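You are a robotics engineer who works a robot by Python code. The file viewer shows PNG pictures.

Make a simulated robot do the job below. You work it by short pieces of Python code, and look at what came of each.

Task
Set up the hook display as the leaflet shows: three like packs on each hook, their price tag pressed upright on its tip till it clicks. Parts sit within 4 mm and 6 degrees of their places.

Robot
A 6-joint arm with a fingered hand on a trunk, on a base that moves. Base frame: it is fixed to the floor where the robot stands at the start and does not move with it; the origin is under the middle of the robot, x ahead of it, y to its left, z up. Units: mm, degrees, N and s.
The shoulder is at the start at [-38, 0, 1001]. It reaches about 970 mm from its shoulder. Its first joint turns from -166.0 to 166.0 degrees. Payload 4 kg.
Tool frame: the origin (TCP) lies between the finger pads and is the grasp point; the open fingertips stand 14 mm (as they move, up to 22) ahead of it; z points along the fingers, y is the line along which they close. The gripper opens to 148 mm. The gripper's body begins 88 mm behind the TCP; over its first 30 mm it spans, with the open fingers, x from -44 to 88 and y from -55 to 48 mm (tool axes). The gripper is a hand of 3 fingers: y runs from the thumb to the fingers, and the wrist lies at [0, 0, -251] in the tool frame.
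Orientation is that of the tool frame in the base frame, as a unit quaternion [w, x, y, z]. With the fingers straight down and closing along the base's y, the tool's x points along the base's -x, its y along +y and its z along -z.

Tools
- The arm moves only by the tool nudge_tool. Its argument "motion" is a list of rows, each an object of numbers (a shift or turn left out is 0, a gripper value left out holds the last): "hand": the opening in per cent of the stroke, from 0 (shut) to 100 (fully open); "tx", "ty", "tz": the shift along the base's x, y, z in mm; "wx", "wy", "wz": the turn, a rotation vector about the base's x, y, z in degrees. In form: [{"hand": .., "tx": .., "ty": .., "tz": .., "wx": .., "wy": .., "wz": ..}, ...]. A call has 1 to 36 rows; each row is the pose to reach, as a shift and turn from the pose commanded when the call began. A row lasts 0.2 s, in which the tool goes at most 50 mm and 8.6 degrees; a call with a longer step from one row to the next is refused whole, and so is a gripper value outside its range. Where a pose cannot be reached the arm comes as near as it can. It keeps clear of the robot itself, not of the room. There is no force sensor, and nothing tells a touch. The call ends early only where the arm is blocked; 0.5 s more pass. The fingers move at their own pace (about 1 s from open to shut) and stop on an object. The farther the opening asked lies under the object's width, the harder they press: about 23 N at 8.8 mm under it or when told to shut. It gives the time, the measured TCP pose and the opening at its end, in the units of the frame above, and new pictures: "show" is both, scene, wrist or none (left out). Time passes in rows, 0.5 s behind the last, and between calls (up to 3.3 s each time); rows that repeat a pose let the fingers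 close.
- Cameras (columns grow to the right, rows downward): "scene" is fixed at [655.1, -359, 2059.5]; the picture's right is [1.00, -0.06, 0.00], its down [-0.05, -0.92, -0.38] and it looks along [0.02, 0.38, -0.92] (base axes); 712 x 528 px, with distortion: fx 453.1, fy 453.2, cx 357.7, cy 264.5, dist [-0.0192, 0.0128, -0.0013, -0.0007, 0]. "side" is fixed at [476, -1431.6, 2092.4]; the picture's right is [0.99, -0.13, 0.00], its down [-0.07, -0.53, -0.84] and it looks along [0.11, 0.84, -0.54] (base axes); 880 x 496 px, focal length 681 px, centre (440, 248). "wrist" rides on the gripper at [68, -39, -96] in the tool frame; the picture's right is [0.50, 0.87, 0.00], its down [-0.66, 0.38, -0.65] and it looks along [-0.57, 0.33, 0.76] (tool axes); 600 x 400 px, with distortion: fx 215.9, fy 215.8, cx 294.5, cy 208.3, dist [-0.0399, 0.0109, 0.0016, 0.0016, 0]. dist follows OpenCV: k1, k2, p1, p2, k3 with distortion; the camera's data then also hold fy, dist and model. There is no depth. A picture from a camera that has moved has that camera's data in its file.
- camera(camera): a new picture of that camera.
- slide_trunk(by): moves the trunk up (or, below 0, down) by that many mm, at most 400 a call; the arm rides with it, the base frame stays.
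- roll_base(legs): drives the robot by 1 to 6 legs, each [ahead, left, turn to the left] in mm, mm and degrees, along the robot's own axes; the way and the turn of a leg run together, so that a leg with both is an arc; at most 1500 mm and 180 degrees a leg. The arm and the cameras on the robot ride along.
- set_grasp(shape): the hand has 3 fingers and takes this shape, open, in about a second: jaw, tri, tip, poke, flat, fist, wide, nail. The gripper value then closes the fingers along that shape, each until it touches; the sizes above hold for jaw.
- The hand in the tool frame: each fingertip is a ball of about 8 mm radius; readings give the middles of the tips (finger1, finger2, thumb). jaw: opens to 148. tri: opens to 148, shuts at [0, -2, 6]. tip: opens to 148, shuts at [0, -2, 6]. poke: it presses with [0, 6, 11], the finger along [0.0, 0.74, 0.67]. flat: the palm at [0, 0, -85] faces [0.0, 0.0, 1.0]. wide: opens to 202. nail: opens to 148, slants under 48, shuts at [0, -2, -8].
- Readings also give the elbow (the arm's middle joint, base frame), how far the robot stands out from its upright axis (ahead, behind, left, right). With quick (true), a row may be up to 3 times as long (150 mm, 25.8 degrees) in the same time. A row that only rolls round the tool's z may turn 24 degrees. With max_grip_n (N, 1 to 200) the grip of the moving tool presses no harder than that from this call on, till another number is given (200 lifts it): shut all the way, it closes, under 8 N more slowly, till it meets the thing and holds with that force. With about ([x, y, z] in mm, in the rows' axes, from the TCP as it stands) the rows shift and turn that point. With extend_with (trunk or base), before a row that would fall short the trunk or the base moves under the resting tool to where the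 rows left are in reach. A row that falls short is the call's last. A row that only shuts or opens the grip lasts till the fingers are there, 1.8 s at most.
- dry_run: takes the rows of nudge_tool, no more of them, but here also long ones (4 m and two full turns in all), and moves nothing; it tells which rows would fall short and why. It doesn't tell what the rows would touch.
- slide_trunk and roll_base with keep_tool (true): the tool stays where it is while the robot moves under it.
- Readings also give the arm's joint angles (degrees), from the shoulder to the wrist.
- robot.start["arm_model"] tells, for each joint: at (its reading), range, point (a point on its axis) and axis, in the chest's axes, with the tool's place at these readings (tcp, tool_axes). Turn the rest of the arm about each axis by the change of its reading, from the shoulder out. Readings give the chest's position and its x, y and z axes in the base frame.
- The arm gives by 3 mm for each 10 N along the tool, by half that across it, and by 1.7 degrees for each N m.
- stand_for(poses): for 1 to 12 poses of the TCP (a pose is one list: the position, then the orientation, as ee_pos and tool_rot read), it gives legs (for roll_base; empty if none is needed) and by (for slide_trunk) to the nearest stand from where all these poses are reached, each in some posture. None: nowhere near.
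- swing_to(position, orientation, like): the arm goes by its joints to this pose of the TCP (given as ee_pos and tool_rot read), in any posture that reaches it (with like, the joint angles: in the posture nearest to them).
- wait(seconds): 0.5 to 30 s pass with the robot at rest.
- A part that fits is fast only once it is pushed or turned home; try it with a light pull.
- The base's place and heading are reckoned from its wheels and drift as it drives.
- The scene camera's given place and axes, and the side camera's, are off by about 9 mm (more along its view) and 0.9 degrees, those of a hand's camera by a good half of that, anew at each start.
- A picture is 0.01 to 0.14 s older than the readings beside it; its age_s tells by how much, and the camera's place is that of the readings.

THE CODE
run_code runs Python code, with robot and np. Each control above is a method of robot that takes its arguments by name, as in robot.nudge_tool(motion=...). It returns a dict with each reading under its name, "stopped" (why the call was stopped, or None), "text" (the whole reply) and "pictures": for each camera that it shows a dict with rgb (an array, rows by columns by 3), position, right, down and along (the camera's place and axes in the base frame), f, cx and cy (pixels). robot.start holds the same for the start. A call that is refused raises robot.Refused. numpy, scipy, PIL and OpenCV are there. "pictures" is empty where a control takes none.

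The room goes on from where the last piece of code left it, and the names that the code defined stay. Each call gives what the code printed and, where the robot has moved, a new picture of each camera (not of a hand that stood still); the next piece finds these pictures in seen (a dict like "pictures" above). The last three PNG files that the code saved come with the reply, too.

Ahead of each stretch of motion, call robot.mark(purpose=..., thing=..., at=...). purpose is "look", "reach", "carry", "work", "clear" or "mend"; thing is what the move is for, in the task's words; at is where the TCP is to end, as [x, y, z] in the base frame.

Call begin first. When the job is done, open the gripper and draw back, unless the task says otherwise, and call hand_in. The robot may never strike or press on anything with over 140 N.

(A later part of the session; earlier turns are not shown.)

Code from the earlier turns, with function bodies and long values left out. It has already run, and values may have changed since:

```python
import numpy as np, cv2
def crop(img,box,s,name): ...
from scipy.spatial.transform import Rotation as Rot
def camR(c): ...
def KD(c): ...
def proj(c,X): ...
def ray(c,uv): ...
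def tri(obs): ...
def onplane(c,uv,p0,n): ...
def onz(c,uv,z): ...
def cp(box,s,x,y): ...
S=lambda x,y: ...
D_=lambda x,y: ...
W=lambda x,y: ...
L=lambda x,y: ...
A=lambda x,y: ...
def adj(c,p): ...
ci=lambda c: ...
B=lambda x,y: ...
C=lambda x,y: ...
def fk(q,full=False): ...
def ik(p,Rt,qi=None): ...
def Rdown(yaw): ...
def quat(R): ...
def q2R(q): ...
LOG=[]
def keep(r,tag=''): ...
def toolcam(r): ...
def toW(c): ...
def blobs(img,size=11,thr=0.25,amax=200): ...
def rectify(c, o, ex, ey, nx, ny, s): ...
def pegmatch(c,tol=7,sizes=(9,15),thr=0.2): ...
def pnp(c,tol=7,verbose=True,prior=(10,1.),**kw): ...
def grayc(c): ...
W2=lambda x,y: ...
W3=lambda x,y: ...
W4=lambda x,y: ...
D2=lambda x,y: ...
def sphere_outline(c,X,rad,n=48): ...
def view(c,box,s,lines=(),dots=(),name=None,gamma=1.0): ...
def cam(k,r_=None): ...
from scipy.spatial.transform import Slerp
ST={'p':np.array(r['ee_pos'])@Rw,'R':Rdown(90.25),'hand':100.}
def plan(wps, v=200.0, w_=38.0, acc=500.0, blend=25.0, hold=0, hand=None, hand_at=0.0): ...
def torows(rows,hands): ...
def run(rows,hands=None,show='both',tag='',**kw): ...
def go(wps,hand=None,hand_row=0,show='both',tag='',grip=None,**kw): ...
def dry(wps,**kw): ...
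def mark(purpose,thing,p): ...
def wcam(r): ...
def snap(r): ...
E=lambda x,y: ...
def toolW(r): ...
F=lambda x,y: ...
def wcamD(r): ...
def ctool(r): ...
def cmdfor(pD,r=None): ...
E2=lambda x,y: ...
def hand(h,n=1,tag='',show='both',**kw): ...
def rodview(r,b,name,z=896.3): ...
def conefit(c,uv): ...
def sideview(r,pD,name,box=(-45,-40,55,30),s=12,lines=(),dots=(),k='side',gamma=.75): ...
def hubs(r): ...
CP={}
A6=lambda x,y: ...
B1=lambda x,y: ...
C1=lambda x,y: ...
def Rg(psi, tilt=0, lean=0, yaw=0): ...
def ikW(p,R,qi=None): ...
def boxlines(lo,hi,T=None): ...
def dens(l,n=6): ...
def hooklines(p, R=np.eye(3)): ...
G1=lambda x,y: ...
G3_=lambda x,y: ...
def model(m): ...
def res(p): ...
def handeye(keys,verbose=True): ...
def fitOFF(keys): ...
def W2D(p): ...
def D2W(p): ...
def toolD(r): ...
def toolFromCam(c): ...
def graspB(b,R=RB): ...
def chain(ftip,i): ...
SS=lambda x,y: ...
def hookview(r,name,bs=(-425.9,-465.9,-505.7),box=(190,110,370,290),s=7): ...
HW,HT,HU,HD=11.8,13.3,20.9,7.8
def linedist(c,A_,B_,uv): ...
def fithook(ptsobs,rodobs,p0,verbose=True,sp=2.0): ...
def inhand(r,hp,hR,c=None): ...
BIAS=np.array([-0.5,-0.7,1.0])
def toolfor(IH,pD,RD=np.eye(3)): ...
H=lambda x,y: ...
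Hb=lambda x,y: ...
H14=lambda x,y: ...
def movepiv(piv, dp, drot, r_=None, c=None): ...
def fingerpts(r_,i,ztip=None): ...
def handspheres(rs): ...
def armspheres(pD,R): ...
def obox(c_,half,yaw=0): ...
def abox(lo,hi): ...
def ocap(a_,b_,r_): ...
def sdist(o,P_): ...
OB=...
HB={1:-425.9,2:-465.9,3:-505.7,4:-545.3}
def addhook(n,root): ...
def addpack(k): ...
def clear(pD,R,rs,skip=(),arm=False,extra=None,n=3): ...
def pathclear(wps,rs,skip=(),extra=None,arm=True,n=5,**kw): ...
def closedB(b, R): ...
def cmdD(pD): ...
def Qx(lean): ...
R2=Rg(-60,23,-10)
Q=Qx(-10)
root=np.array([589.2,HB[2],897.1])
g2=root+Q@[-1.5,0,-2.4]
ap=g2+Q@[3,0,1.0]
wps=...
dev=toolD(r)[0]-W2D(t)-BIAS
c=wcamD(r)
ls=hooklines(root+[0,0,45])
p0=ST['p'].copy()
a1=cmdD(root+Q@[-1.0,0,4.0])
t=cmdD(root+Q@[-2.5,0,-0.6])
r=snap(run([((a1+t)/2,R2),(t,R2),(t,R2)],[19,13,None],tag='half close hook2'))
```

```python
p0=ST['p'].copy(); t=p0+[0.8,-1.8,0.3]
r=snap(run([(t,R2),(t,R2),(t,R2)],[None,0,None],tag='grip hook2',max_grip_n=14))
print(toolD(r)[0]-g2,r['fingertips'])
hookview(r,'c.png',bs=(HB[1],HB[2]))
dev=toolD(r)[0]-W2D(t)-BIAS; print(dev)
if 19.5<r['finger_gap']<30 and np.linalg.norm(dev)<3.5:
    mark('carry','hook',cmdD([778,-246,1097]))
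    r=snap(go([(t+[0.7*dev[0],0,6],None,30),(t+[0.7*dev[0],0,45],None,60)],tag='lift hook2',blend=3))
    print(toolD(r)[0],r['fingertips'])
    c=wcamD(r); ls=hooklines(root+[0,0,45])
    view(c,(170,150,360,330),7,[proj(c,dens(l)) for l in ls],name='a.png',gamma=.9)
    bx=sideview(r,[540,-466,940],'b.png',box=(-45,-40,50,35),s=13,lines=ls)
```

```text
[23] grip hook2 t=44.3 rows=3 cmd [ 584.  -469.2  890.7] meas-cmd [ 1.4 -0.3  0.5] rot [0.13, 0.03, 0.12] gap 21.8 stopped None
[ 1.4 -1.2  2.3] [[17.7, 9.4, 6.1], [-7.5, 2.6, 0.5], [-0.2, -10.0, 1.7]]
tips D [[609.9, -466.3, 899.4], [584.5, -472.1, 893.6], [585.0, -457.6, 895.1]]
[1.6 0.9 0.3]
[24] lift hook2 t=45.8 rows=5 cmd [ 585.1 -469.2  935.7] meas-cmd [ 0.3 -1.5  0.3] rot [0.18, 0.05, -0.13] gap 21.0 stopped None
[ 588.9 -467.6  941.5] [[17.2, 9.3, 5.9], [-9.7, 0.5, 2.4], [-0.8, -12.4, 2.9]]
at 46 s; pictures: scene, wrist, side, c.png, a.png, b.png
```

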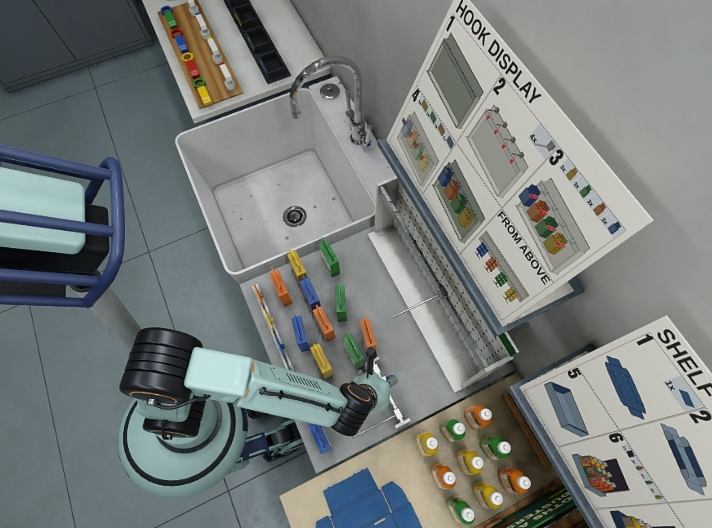

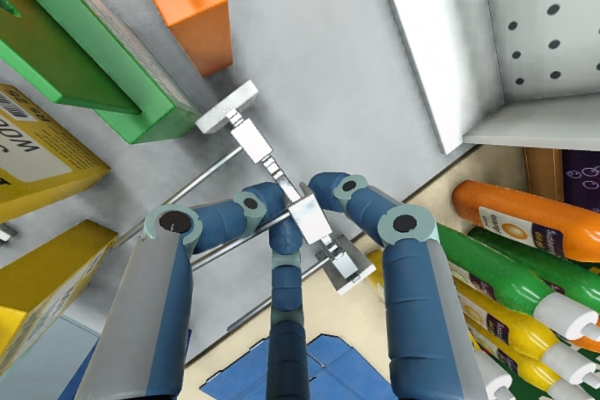

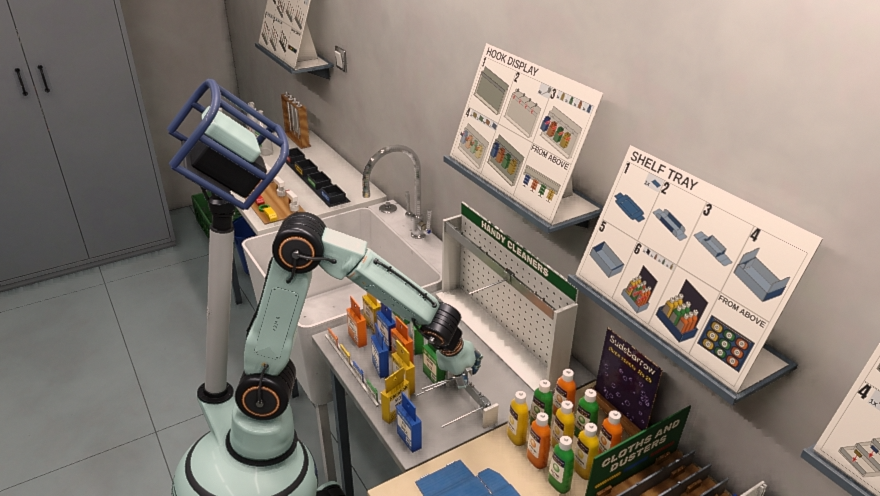

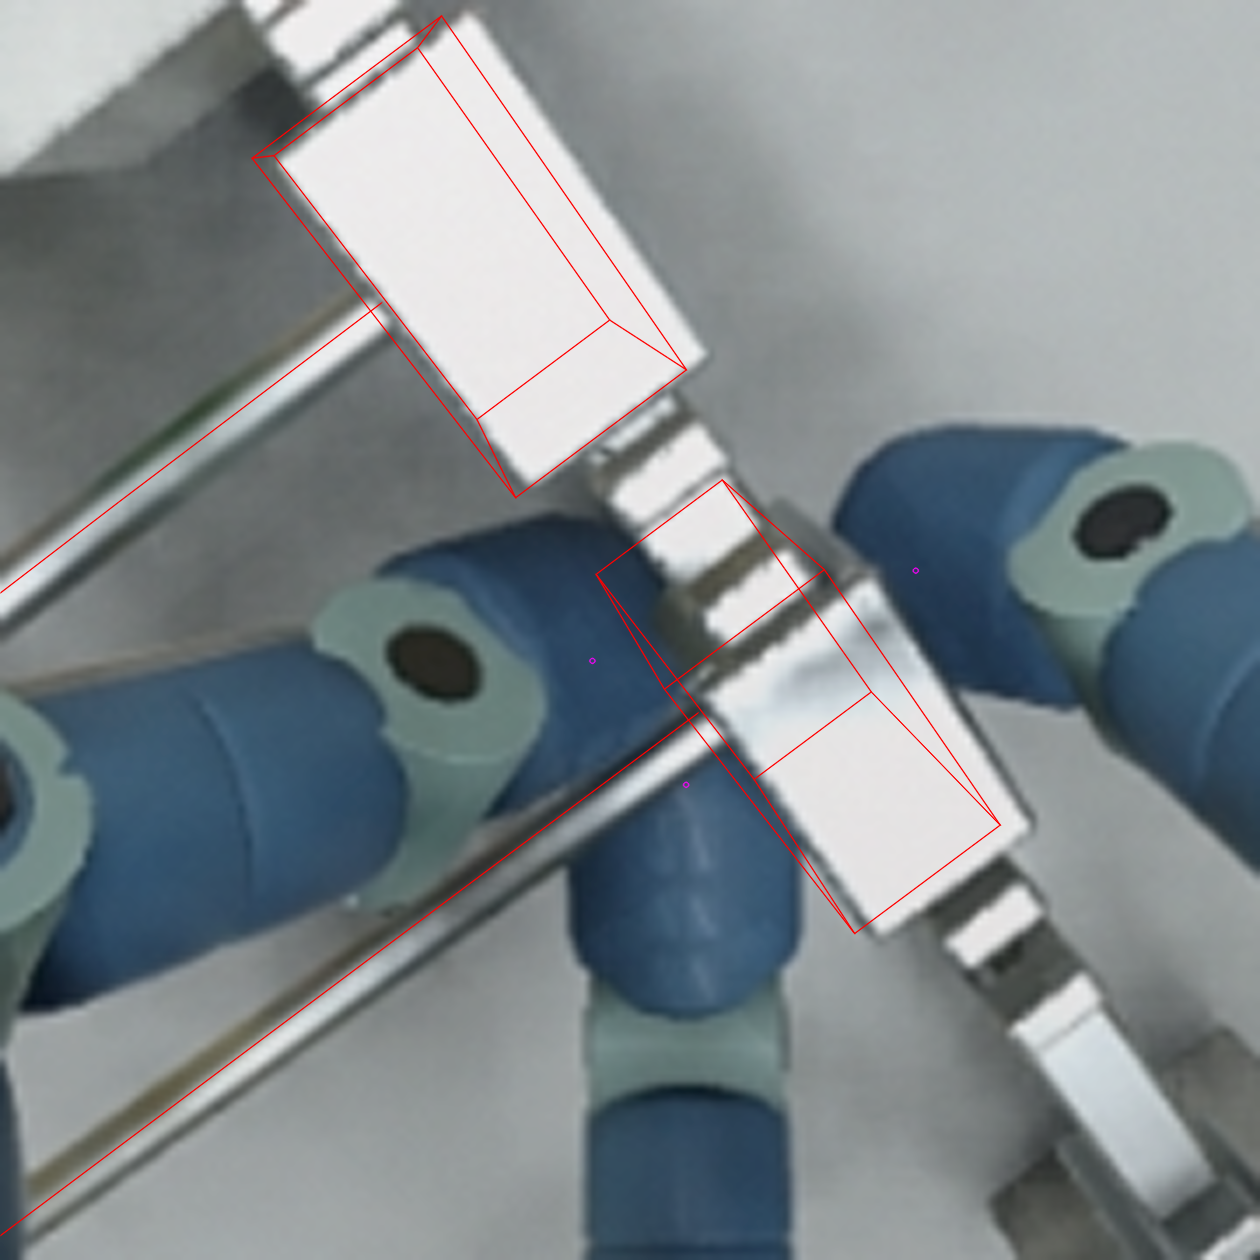

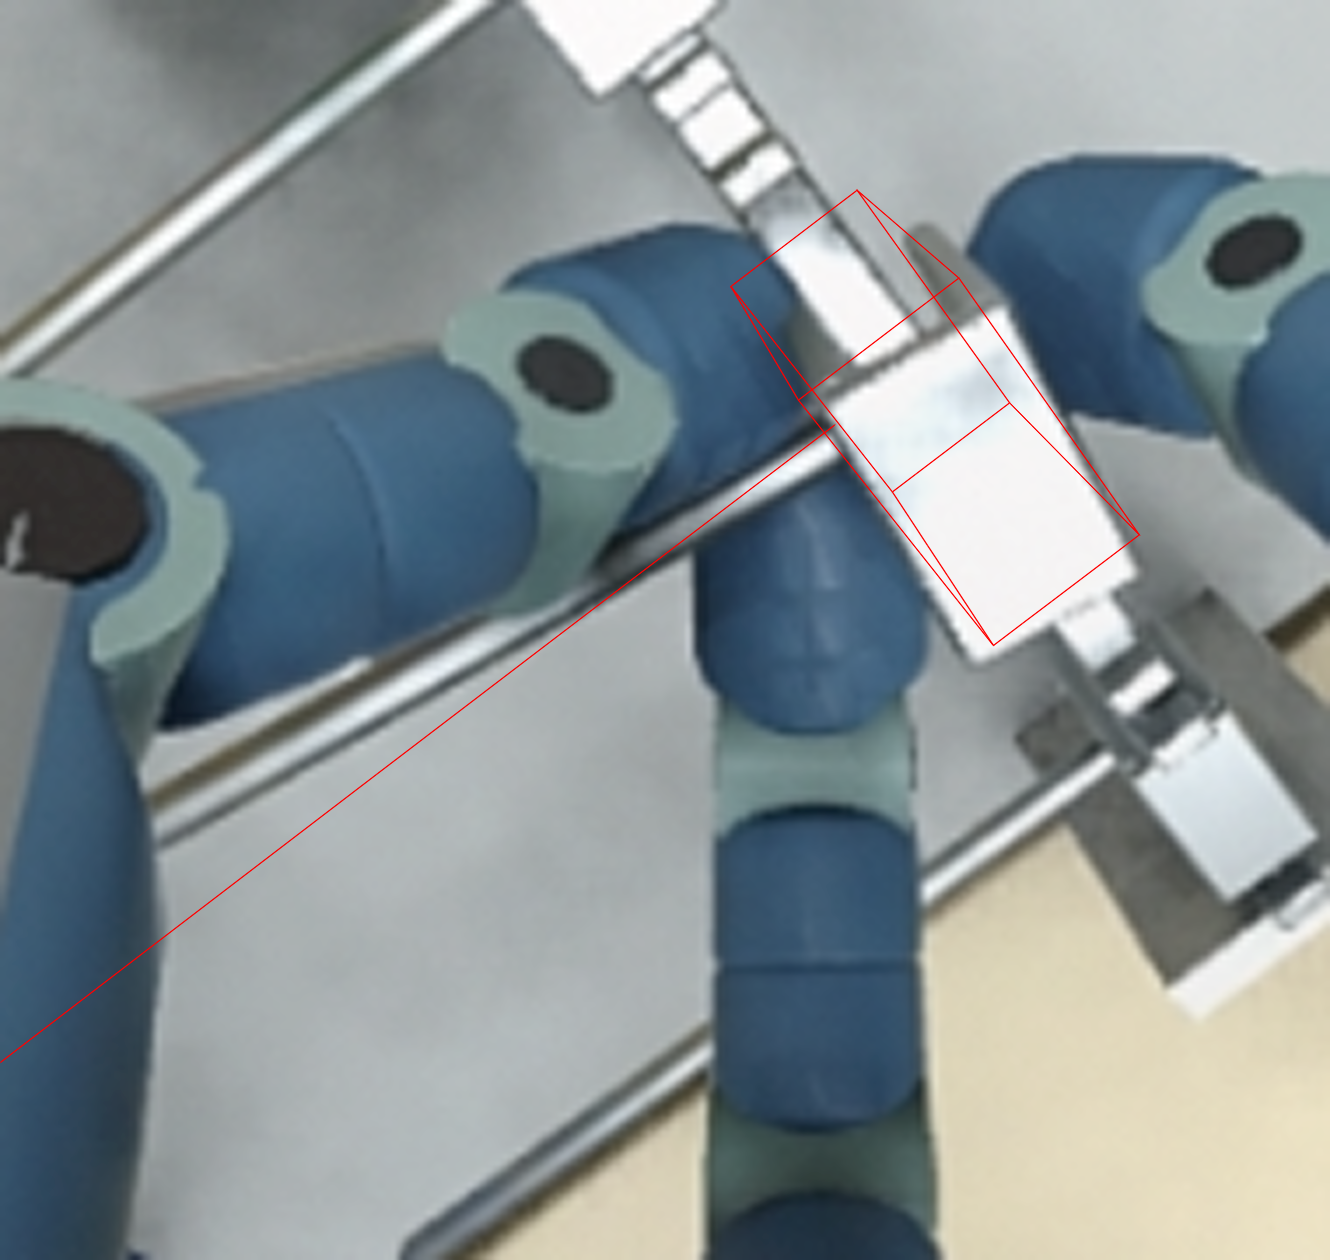

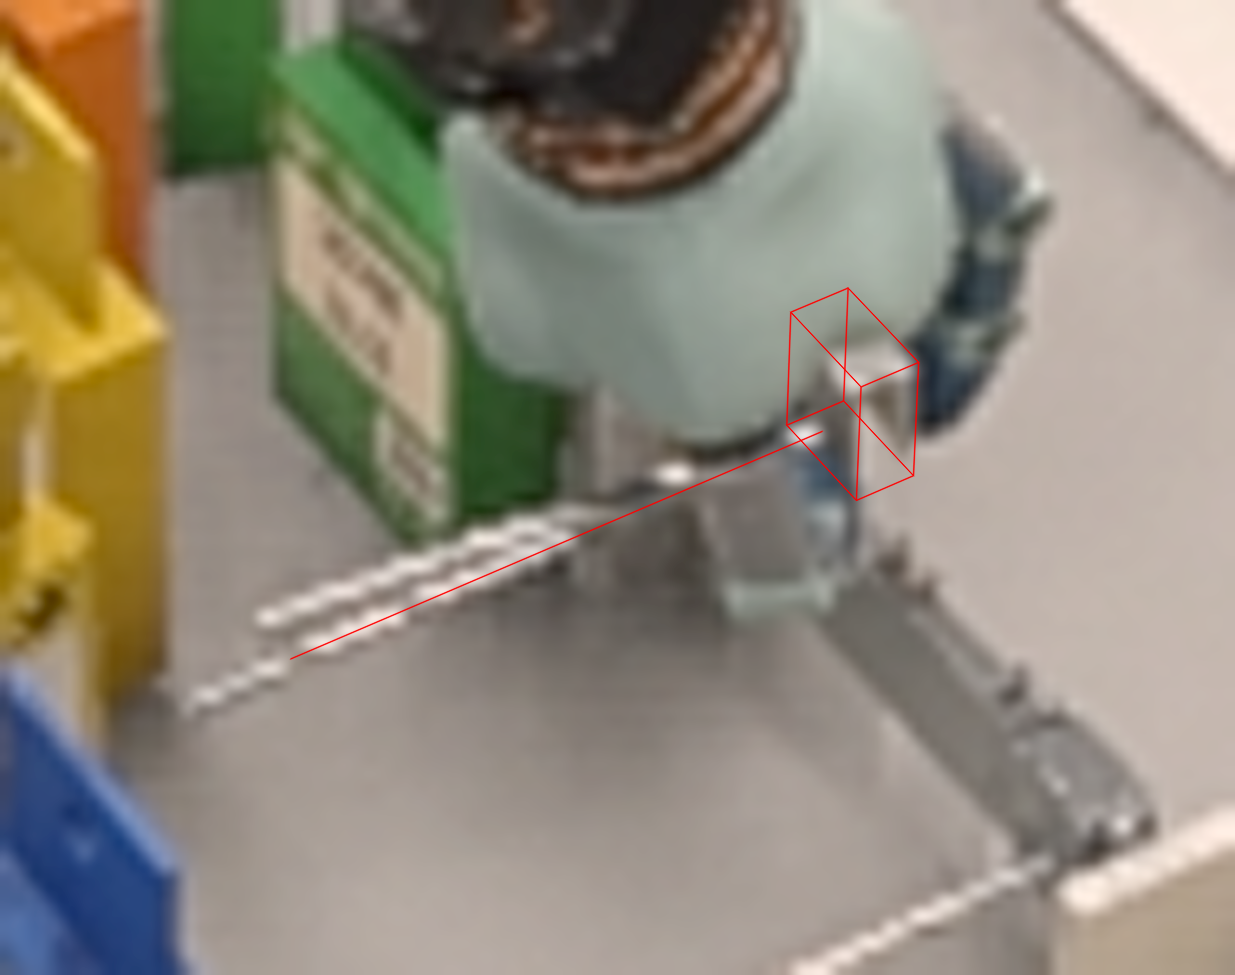

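```python
H=lambda x,y:cp((170,150),7,x,y); cd=cam('side',r); c=wcamD(r)
hp,hR=fithook([(c,'tfl',H(828,402),.5),(c,'tbl',H(1004,303),.5),(c,'tbr',H(1138,574),.5),(c,'tfr',H(978,667),.5),(cd,'tip',cp(bx,13,258,621),.4)],[(c,[H(825,443),H(520,615),H(160,822)],.4),(cd,[cp(bx,13,500,530)],.4)],root+[0,0,45])
IH=inhand(r,hp,hR)
def heldhook(IH):
    P_=[np.array([-s_,0,0.]) for s_ in np.linspace(0,115,14)]+[np.array([6.6,y,z]) for y in (-6,6) for z in (-1.5,14)]
    return np.array(P_)@IH[1].T+IH[0],np.r_[[2.]*14,[7.]*4]
for k in ('sadS2','rodS2'): OB.pop(k,None)
RD=Rot.from_euler('y',-1,degrees=True).as_matrix()
t,Rt_=toolfor(IH,[778.8,-246,1133],RD); print(t,Rt_[:,2].round(2).tolist(),'wrist',t-251*Rt_[:,2],clear(W2D(t),Rt_,[20,10,10],arm=True),clear(W2D(t)-[0,0,37],Rt_,[20,10,10],arm=True,skip=('rail',)))
Rm=Slerp([0,1],Rot.from_matrix([ST['R'],Rt_]))(0.3).as_matrix()
wps=[([592,-470,1025],Rm),([625,-400,1150],Rt_),([735,-275,1150],Rt_),(t,Rt_,80)]
print(pathclear(wps,[20,10,10],extra=heldhook(IH),blend=30,v=180)); print(dry(wps))
```

```text
hook [ 589.4 -467.   941.8] rot [ 0.2 -1.2 -7.8] sd [0.2 0.4 0.7 0.7 0.6 0.4] res [-0.3  0.2  0.2 -0.3  0.2  0.1 -0.1  0.1 -0.  -0.7 -0.4  0.2 -0.1  1.7]
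[ 774.1 -247.7 1126.6] [0.36, 0.21, -0.91] wrist [ 683.1 -300.1 1354.6] [(3.8, 'rail', 'f2'), (9.7, 'shelf', 'roll'), (17.2, 'panel', 'f1')] [(15.1, 'panel', 'f1'), (19.2, 'shelf', 'roll'), (29.9, 'leaflet', 'wrist')]
([(4.9, 'rail', 'f2', 15), (9.8, 'shelf', 'roll', 15), (15.1, 'srail', 'f2', 0), (17.9, 'panel', 'f1', 15), (20.3, 'leaflet', 'roll', 15)], 16)
every row is in reach
fingertips at the last pose, as now bent (base frame): [[826.0, 88.0, 1129.0], [807.0, 71.0, 1122.0], [800.0, 85.0, 1124.0]]
at 46 s; pictures: scene, wrist, side
```

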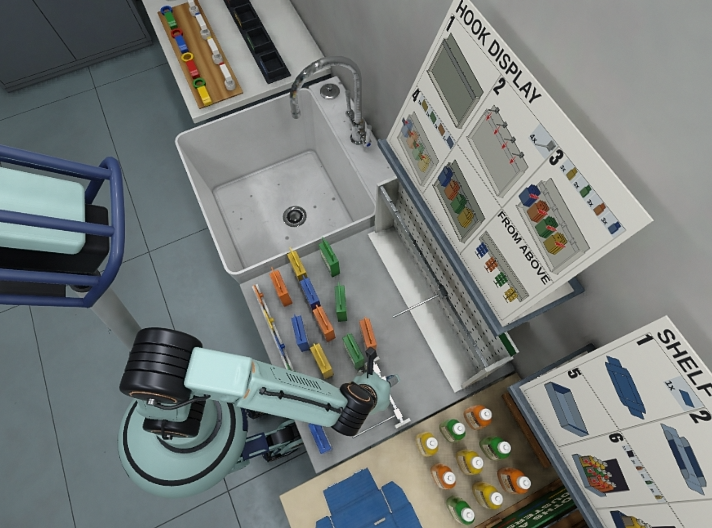

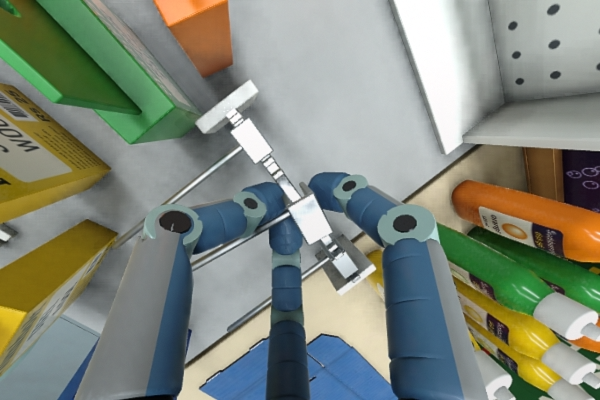

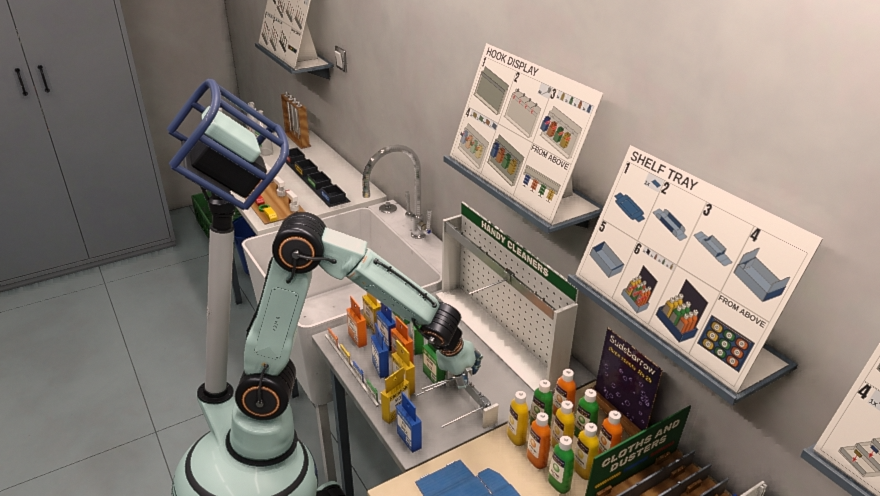

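```python
wps=[([592,-470,1025],Rm),([630,-400,1148],Rt_),([755,-258,1148],Rt_),(t,Rt_,70)]
mark('carry','hook',t-[0,0,36])
r=snap(go(wps,tag='hook2 above slot2',blend=25,v=190))
print(toolD(r)[0],r['fingertips'])
c=pnp(wcamD(r),tol=5,sizes=(9,15,21),prior=(1,.2)); CP[len(LOG)-1]=c; p,Rt=toolFromCam(c); print(p, 'root',p+Rt@IH[0])
ls=hooklines(p+Rt@IH[0],Rt@IH[1])
view(c,(250,140,360,270),10,name='a.png',gamma=.7)
view(c,(170,120,360,300),7,[proj(c,dens(l)) for l in ls+boxlines([783,-300,1110],[789,-200,1115.5])],name='c.png',gamma=.7)
bx=sideview(r,[740,-246,1130],'b.png',box=(-45,-50,50,35),s=12,lines=ls)
```

```text
[25] hook2 above slot2 t=49.2 rows=15 cmd [ 774.1 -247.7 1126.6] meas-cmd [ 0.5 -1.1  0.6] rot [-0.16, 0.1, -0.16] gap 19.7 stopped None
[ 778.6 -246.  1132.7] [[17.8, 8.1, 6.2], [-8.8, 1.2, 2.1], [-0.8, -12.4, 2.9]]
pnp n 75 / 82 rms 0.20 d [0.08, 0.28, -0.53, -0.24, 0.1, -0.19] sd [0.09, 0.08, 0.07, 0.02, 0.02, 0.02]
[ 778.3 -246.2 1132.4] root [ 778.8 -245.5 1132.7]
at 49 s; pictures: scene, wrist, side, a.png, c.png, b.png
```

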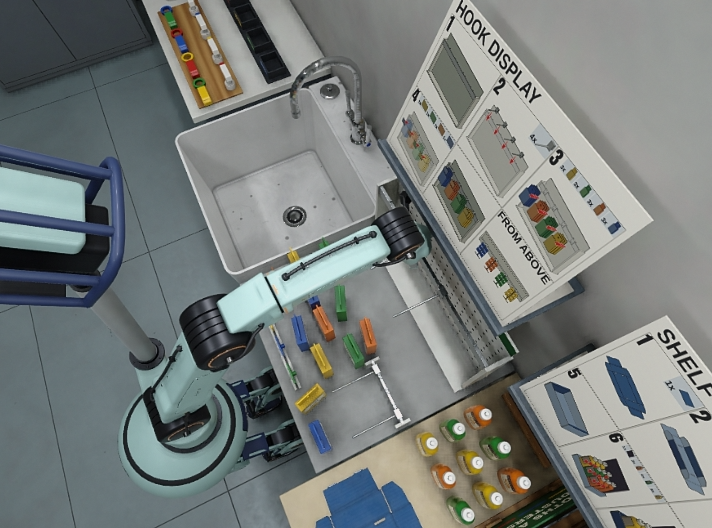

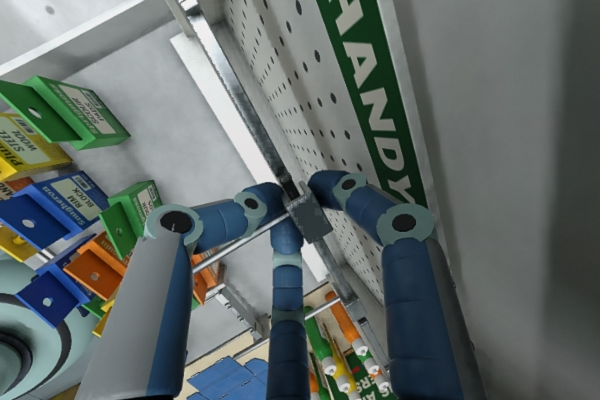

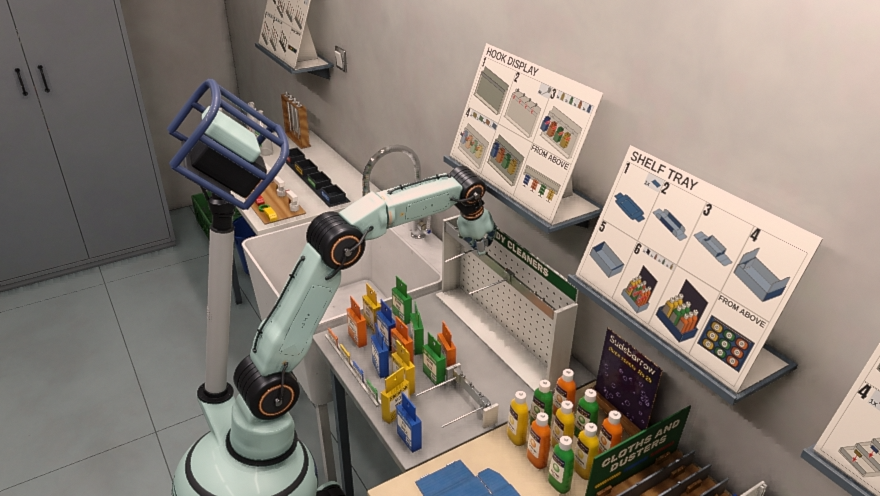

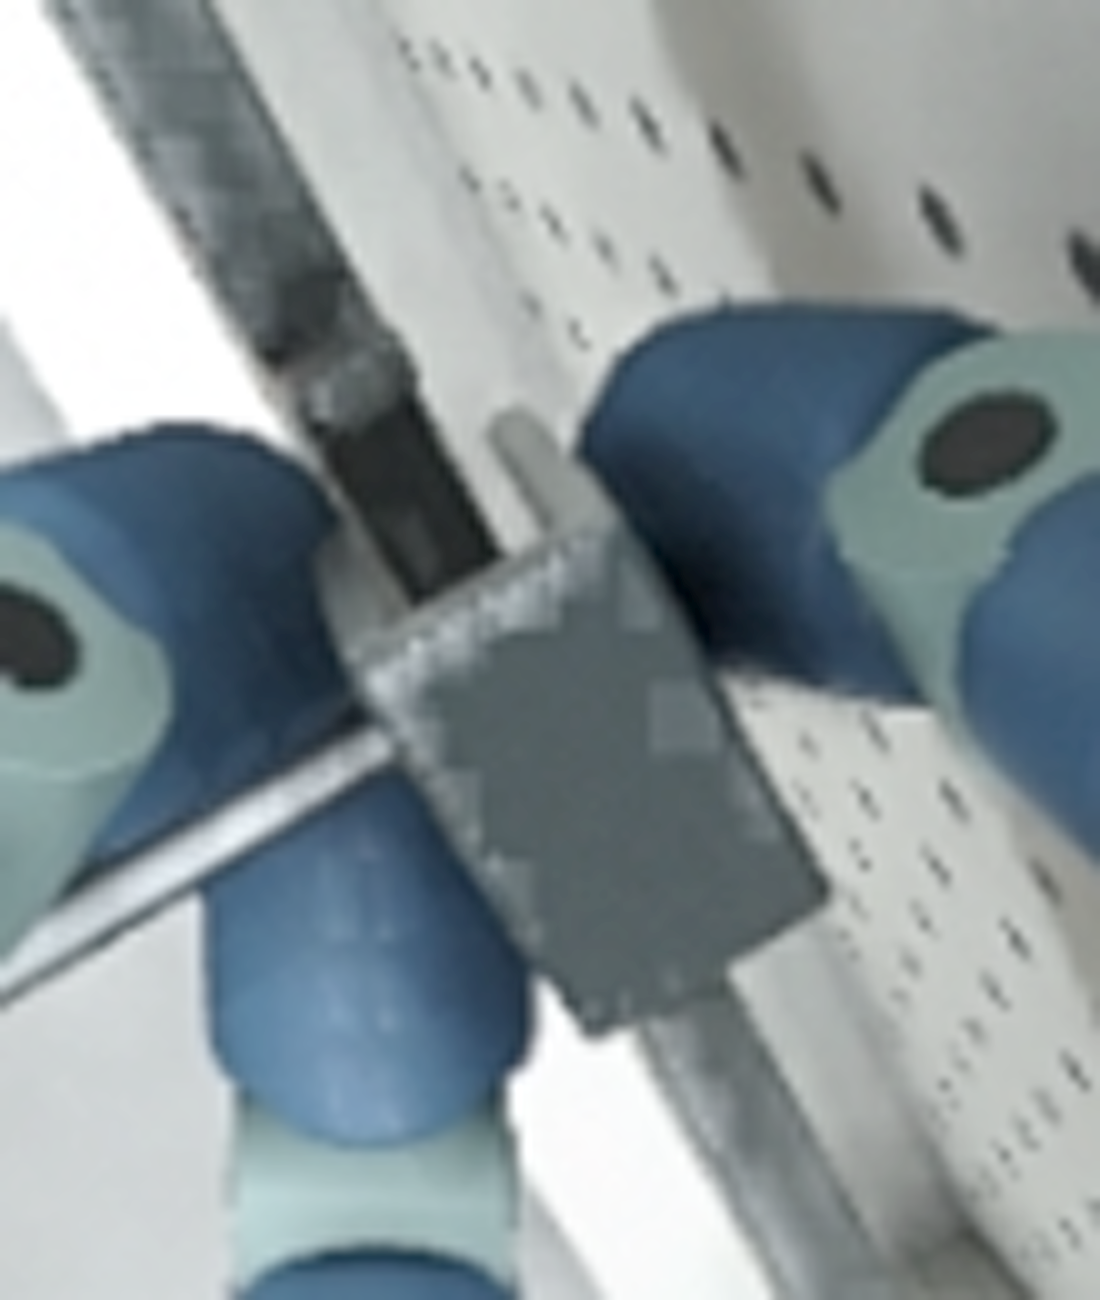

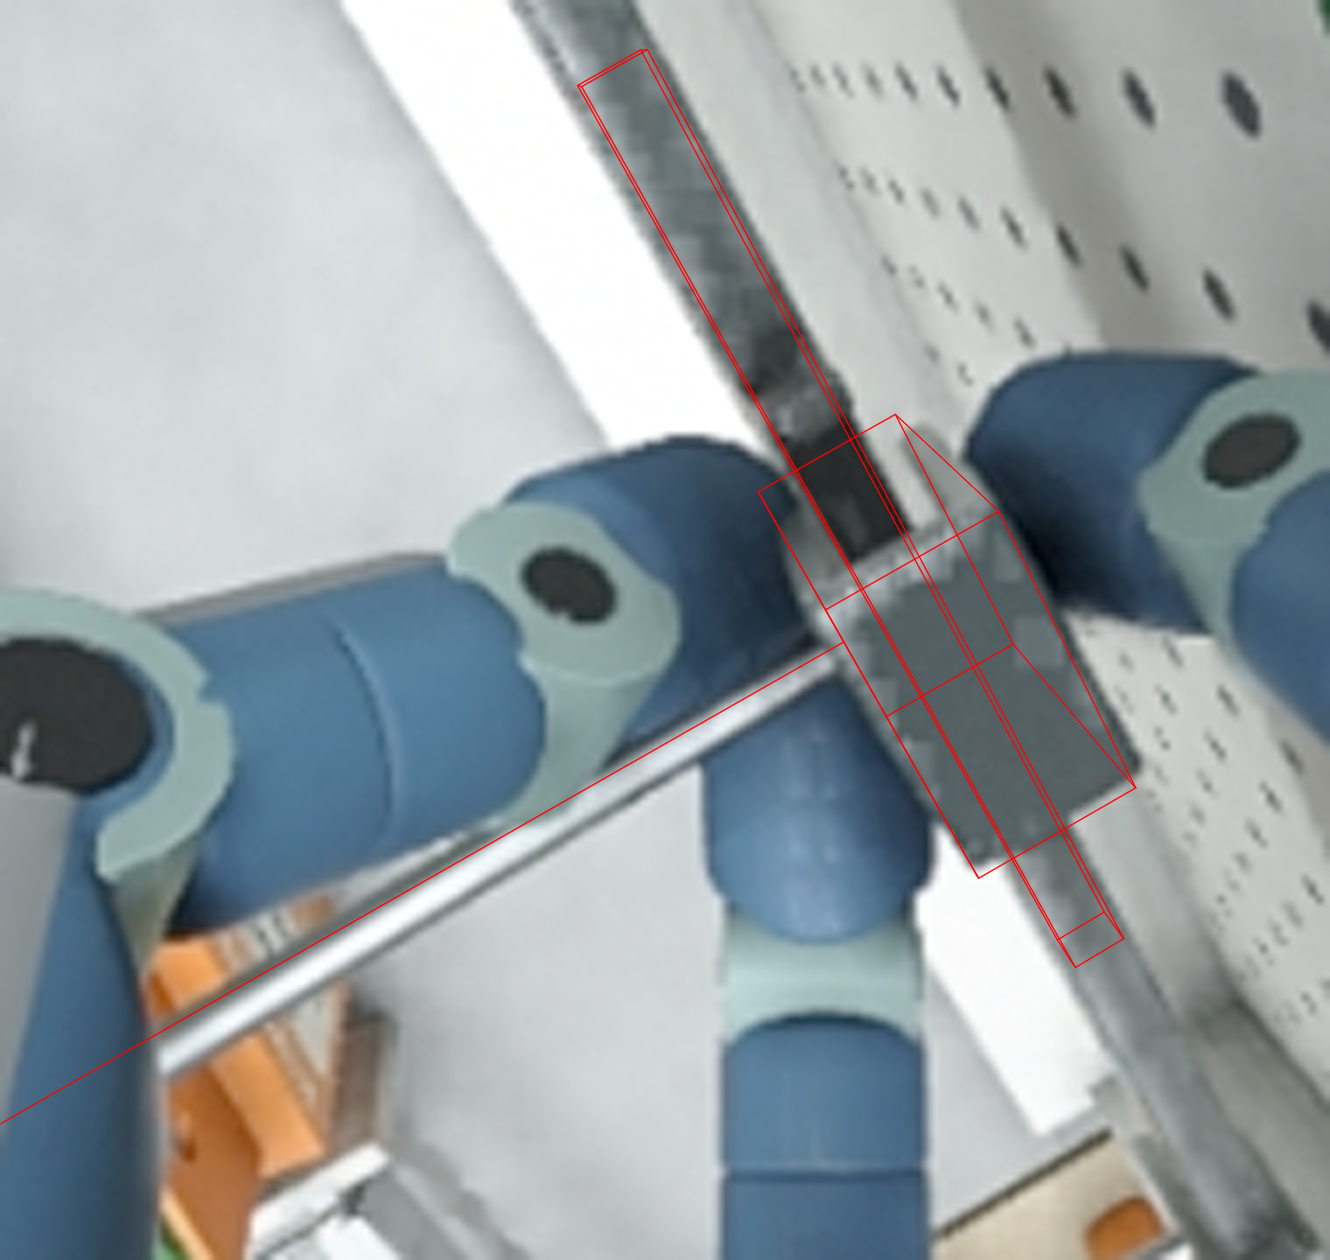

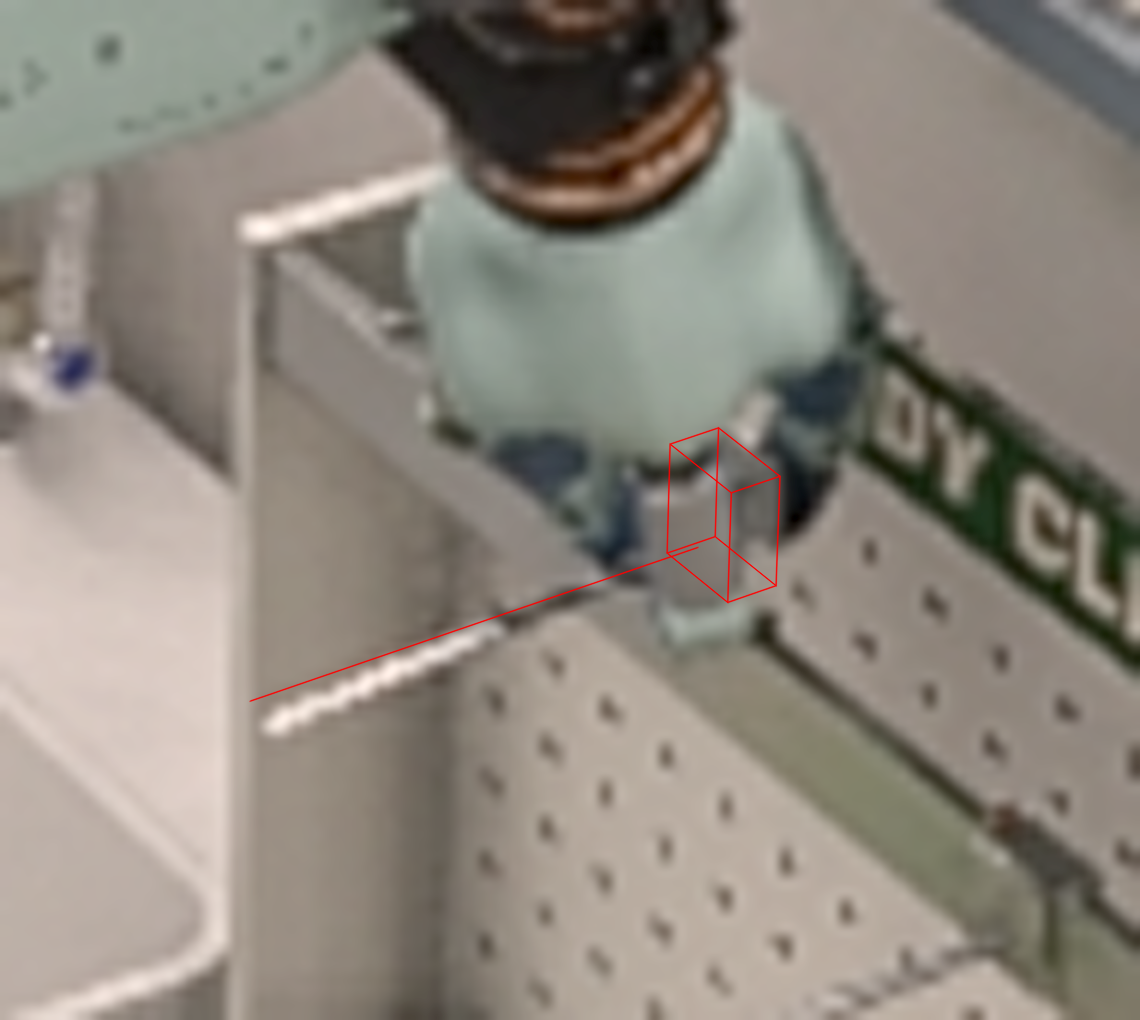

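```python
H=lambda x,y:cp((250,140),10,x,y); Hb=lambda x,y:cp((170,120),7,x,y); cd=cam('side',r)
hp,hR=fithook([(c,'tfl',H(358,688),.5),(c,'tbl',H(608,530),.5),(c,'tbr',H(832,895),.5),(c,'tfr',H(595,1038),.5),(cd,'tip',cp(bx,12,265,727),.4)],[(c,[H(385,742),H(0,975),Hb(165,1055)],.4),(cd,[cp(bx,12,480,640)],.4)],p+Rt@IH[0])
def mouth(pp):
    for k,uv in pp.items():
        x=onplane(c,uv,hp+hR@[0,HW,0],hR[:,1]); print(k,x,hR.T@(x-hp))
mouth({'back outer':H(528,405),'back inner':H(487,428),'front inner':H(345,525),'front outer':H(313,570),'top back inner':H(548,527),'top front inner':H(385,628)})
print('ridge',onz(c,H(310,412),1120),onz(c,H(408,362),1120),onz(c,H(325,432),1120),onz(c,H(415,390),1120))
```

```text
hook [ 779.  -246.3 1132. ] rot [-2.3 -2.6  2.1] sd [0.3 0.6 1.1 1.1 0.8 0.5] res [ 0.6 -1.9  0.2 -0.3 -1.4  3.7  0.4  2.5  0.4  0.2 -1.  -0.9  1.1  0.2]
back outer [ 793.4 -234.1 1130. ] [14.8 11.8 -2.2]
back inner [ 790.9 -234.2 1129.6] [12.2 11.8 -2.5]
front inner [ 781.2 -234.5 1130.9] [ 2.6 11.8 -0.7]
front outer [ 778.4 -234.4 1134.7] [-0.  11.8  3.2]
top back inner [ 789.  -233.5 1148.5] [11.2 11.8 16.5]
top front inner [ 779.9 -233.8 1148.4] [ 2.  11.8 16.8]
ridge [ 783.1 -231.1 1120. ] [ 789.6 -231.4 1120. ] [ 783.3 -232.6 1120. ] [ 789.2 -233.2 1120. ]
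at 49 s; pictures: none, as the robot has not moved
```

```python
t,Rn=movepiv([786,-246.3,1132],[0,-0.1,0],[2.3,0.5,-2.1],c=c)
mark('carry','hook',t-[0,0,36])
r=snap(go([(t-[0,0,6],Rn,35),(t-[0,0,22],Rn,25),(t+[0.3,0,-36],Rn,25)],tag='hook2 seated',blend=3))
print(toolD(r)[0],r['fingertips'])
c=pnp(wcamD(r),tol=5,sizes=(9,15,21),prior=(1,.2)); CP[len(LOG)-1]=c; print(toolFromCam(c)[0],toolFromCam(c)[0]-W2D(ST['p'])-BIAS)
view(c,(250,140,360,270),10,name='a.png',gamma=.7);
```

```text
[26] hook2 seated t=51.3 rows=9 cmd [ 774.4 -247.5 1090.6] meas-cmd [-1.  -0.5  1.6] rot [0.12, 0.02, 0.07] gap 19.6 stopped None
[ 777.4 -245.9 1097.5] [[17.7, 9.4, 6.6], [-8.8, 1.2, 2.1], [-0.8, -12.4, 2.9]]
pnp n 72 / 76 rms 0.20 d [0.83, -0.13, -0.45, -0.22, 0.07, -0.05] sd [0.08, 0.06, 0.07, 0.01, 0.02, 0.02]
[ 778.1 -246.4 1097.2] [-0.6  0.2  0.4]
at 51 s; pictures: scene, wrist, side, a.png
```

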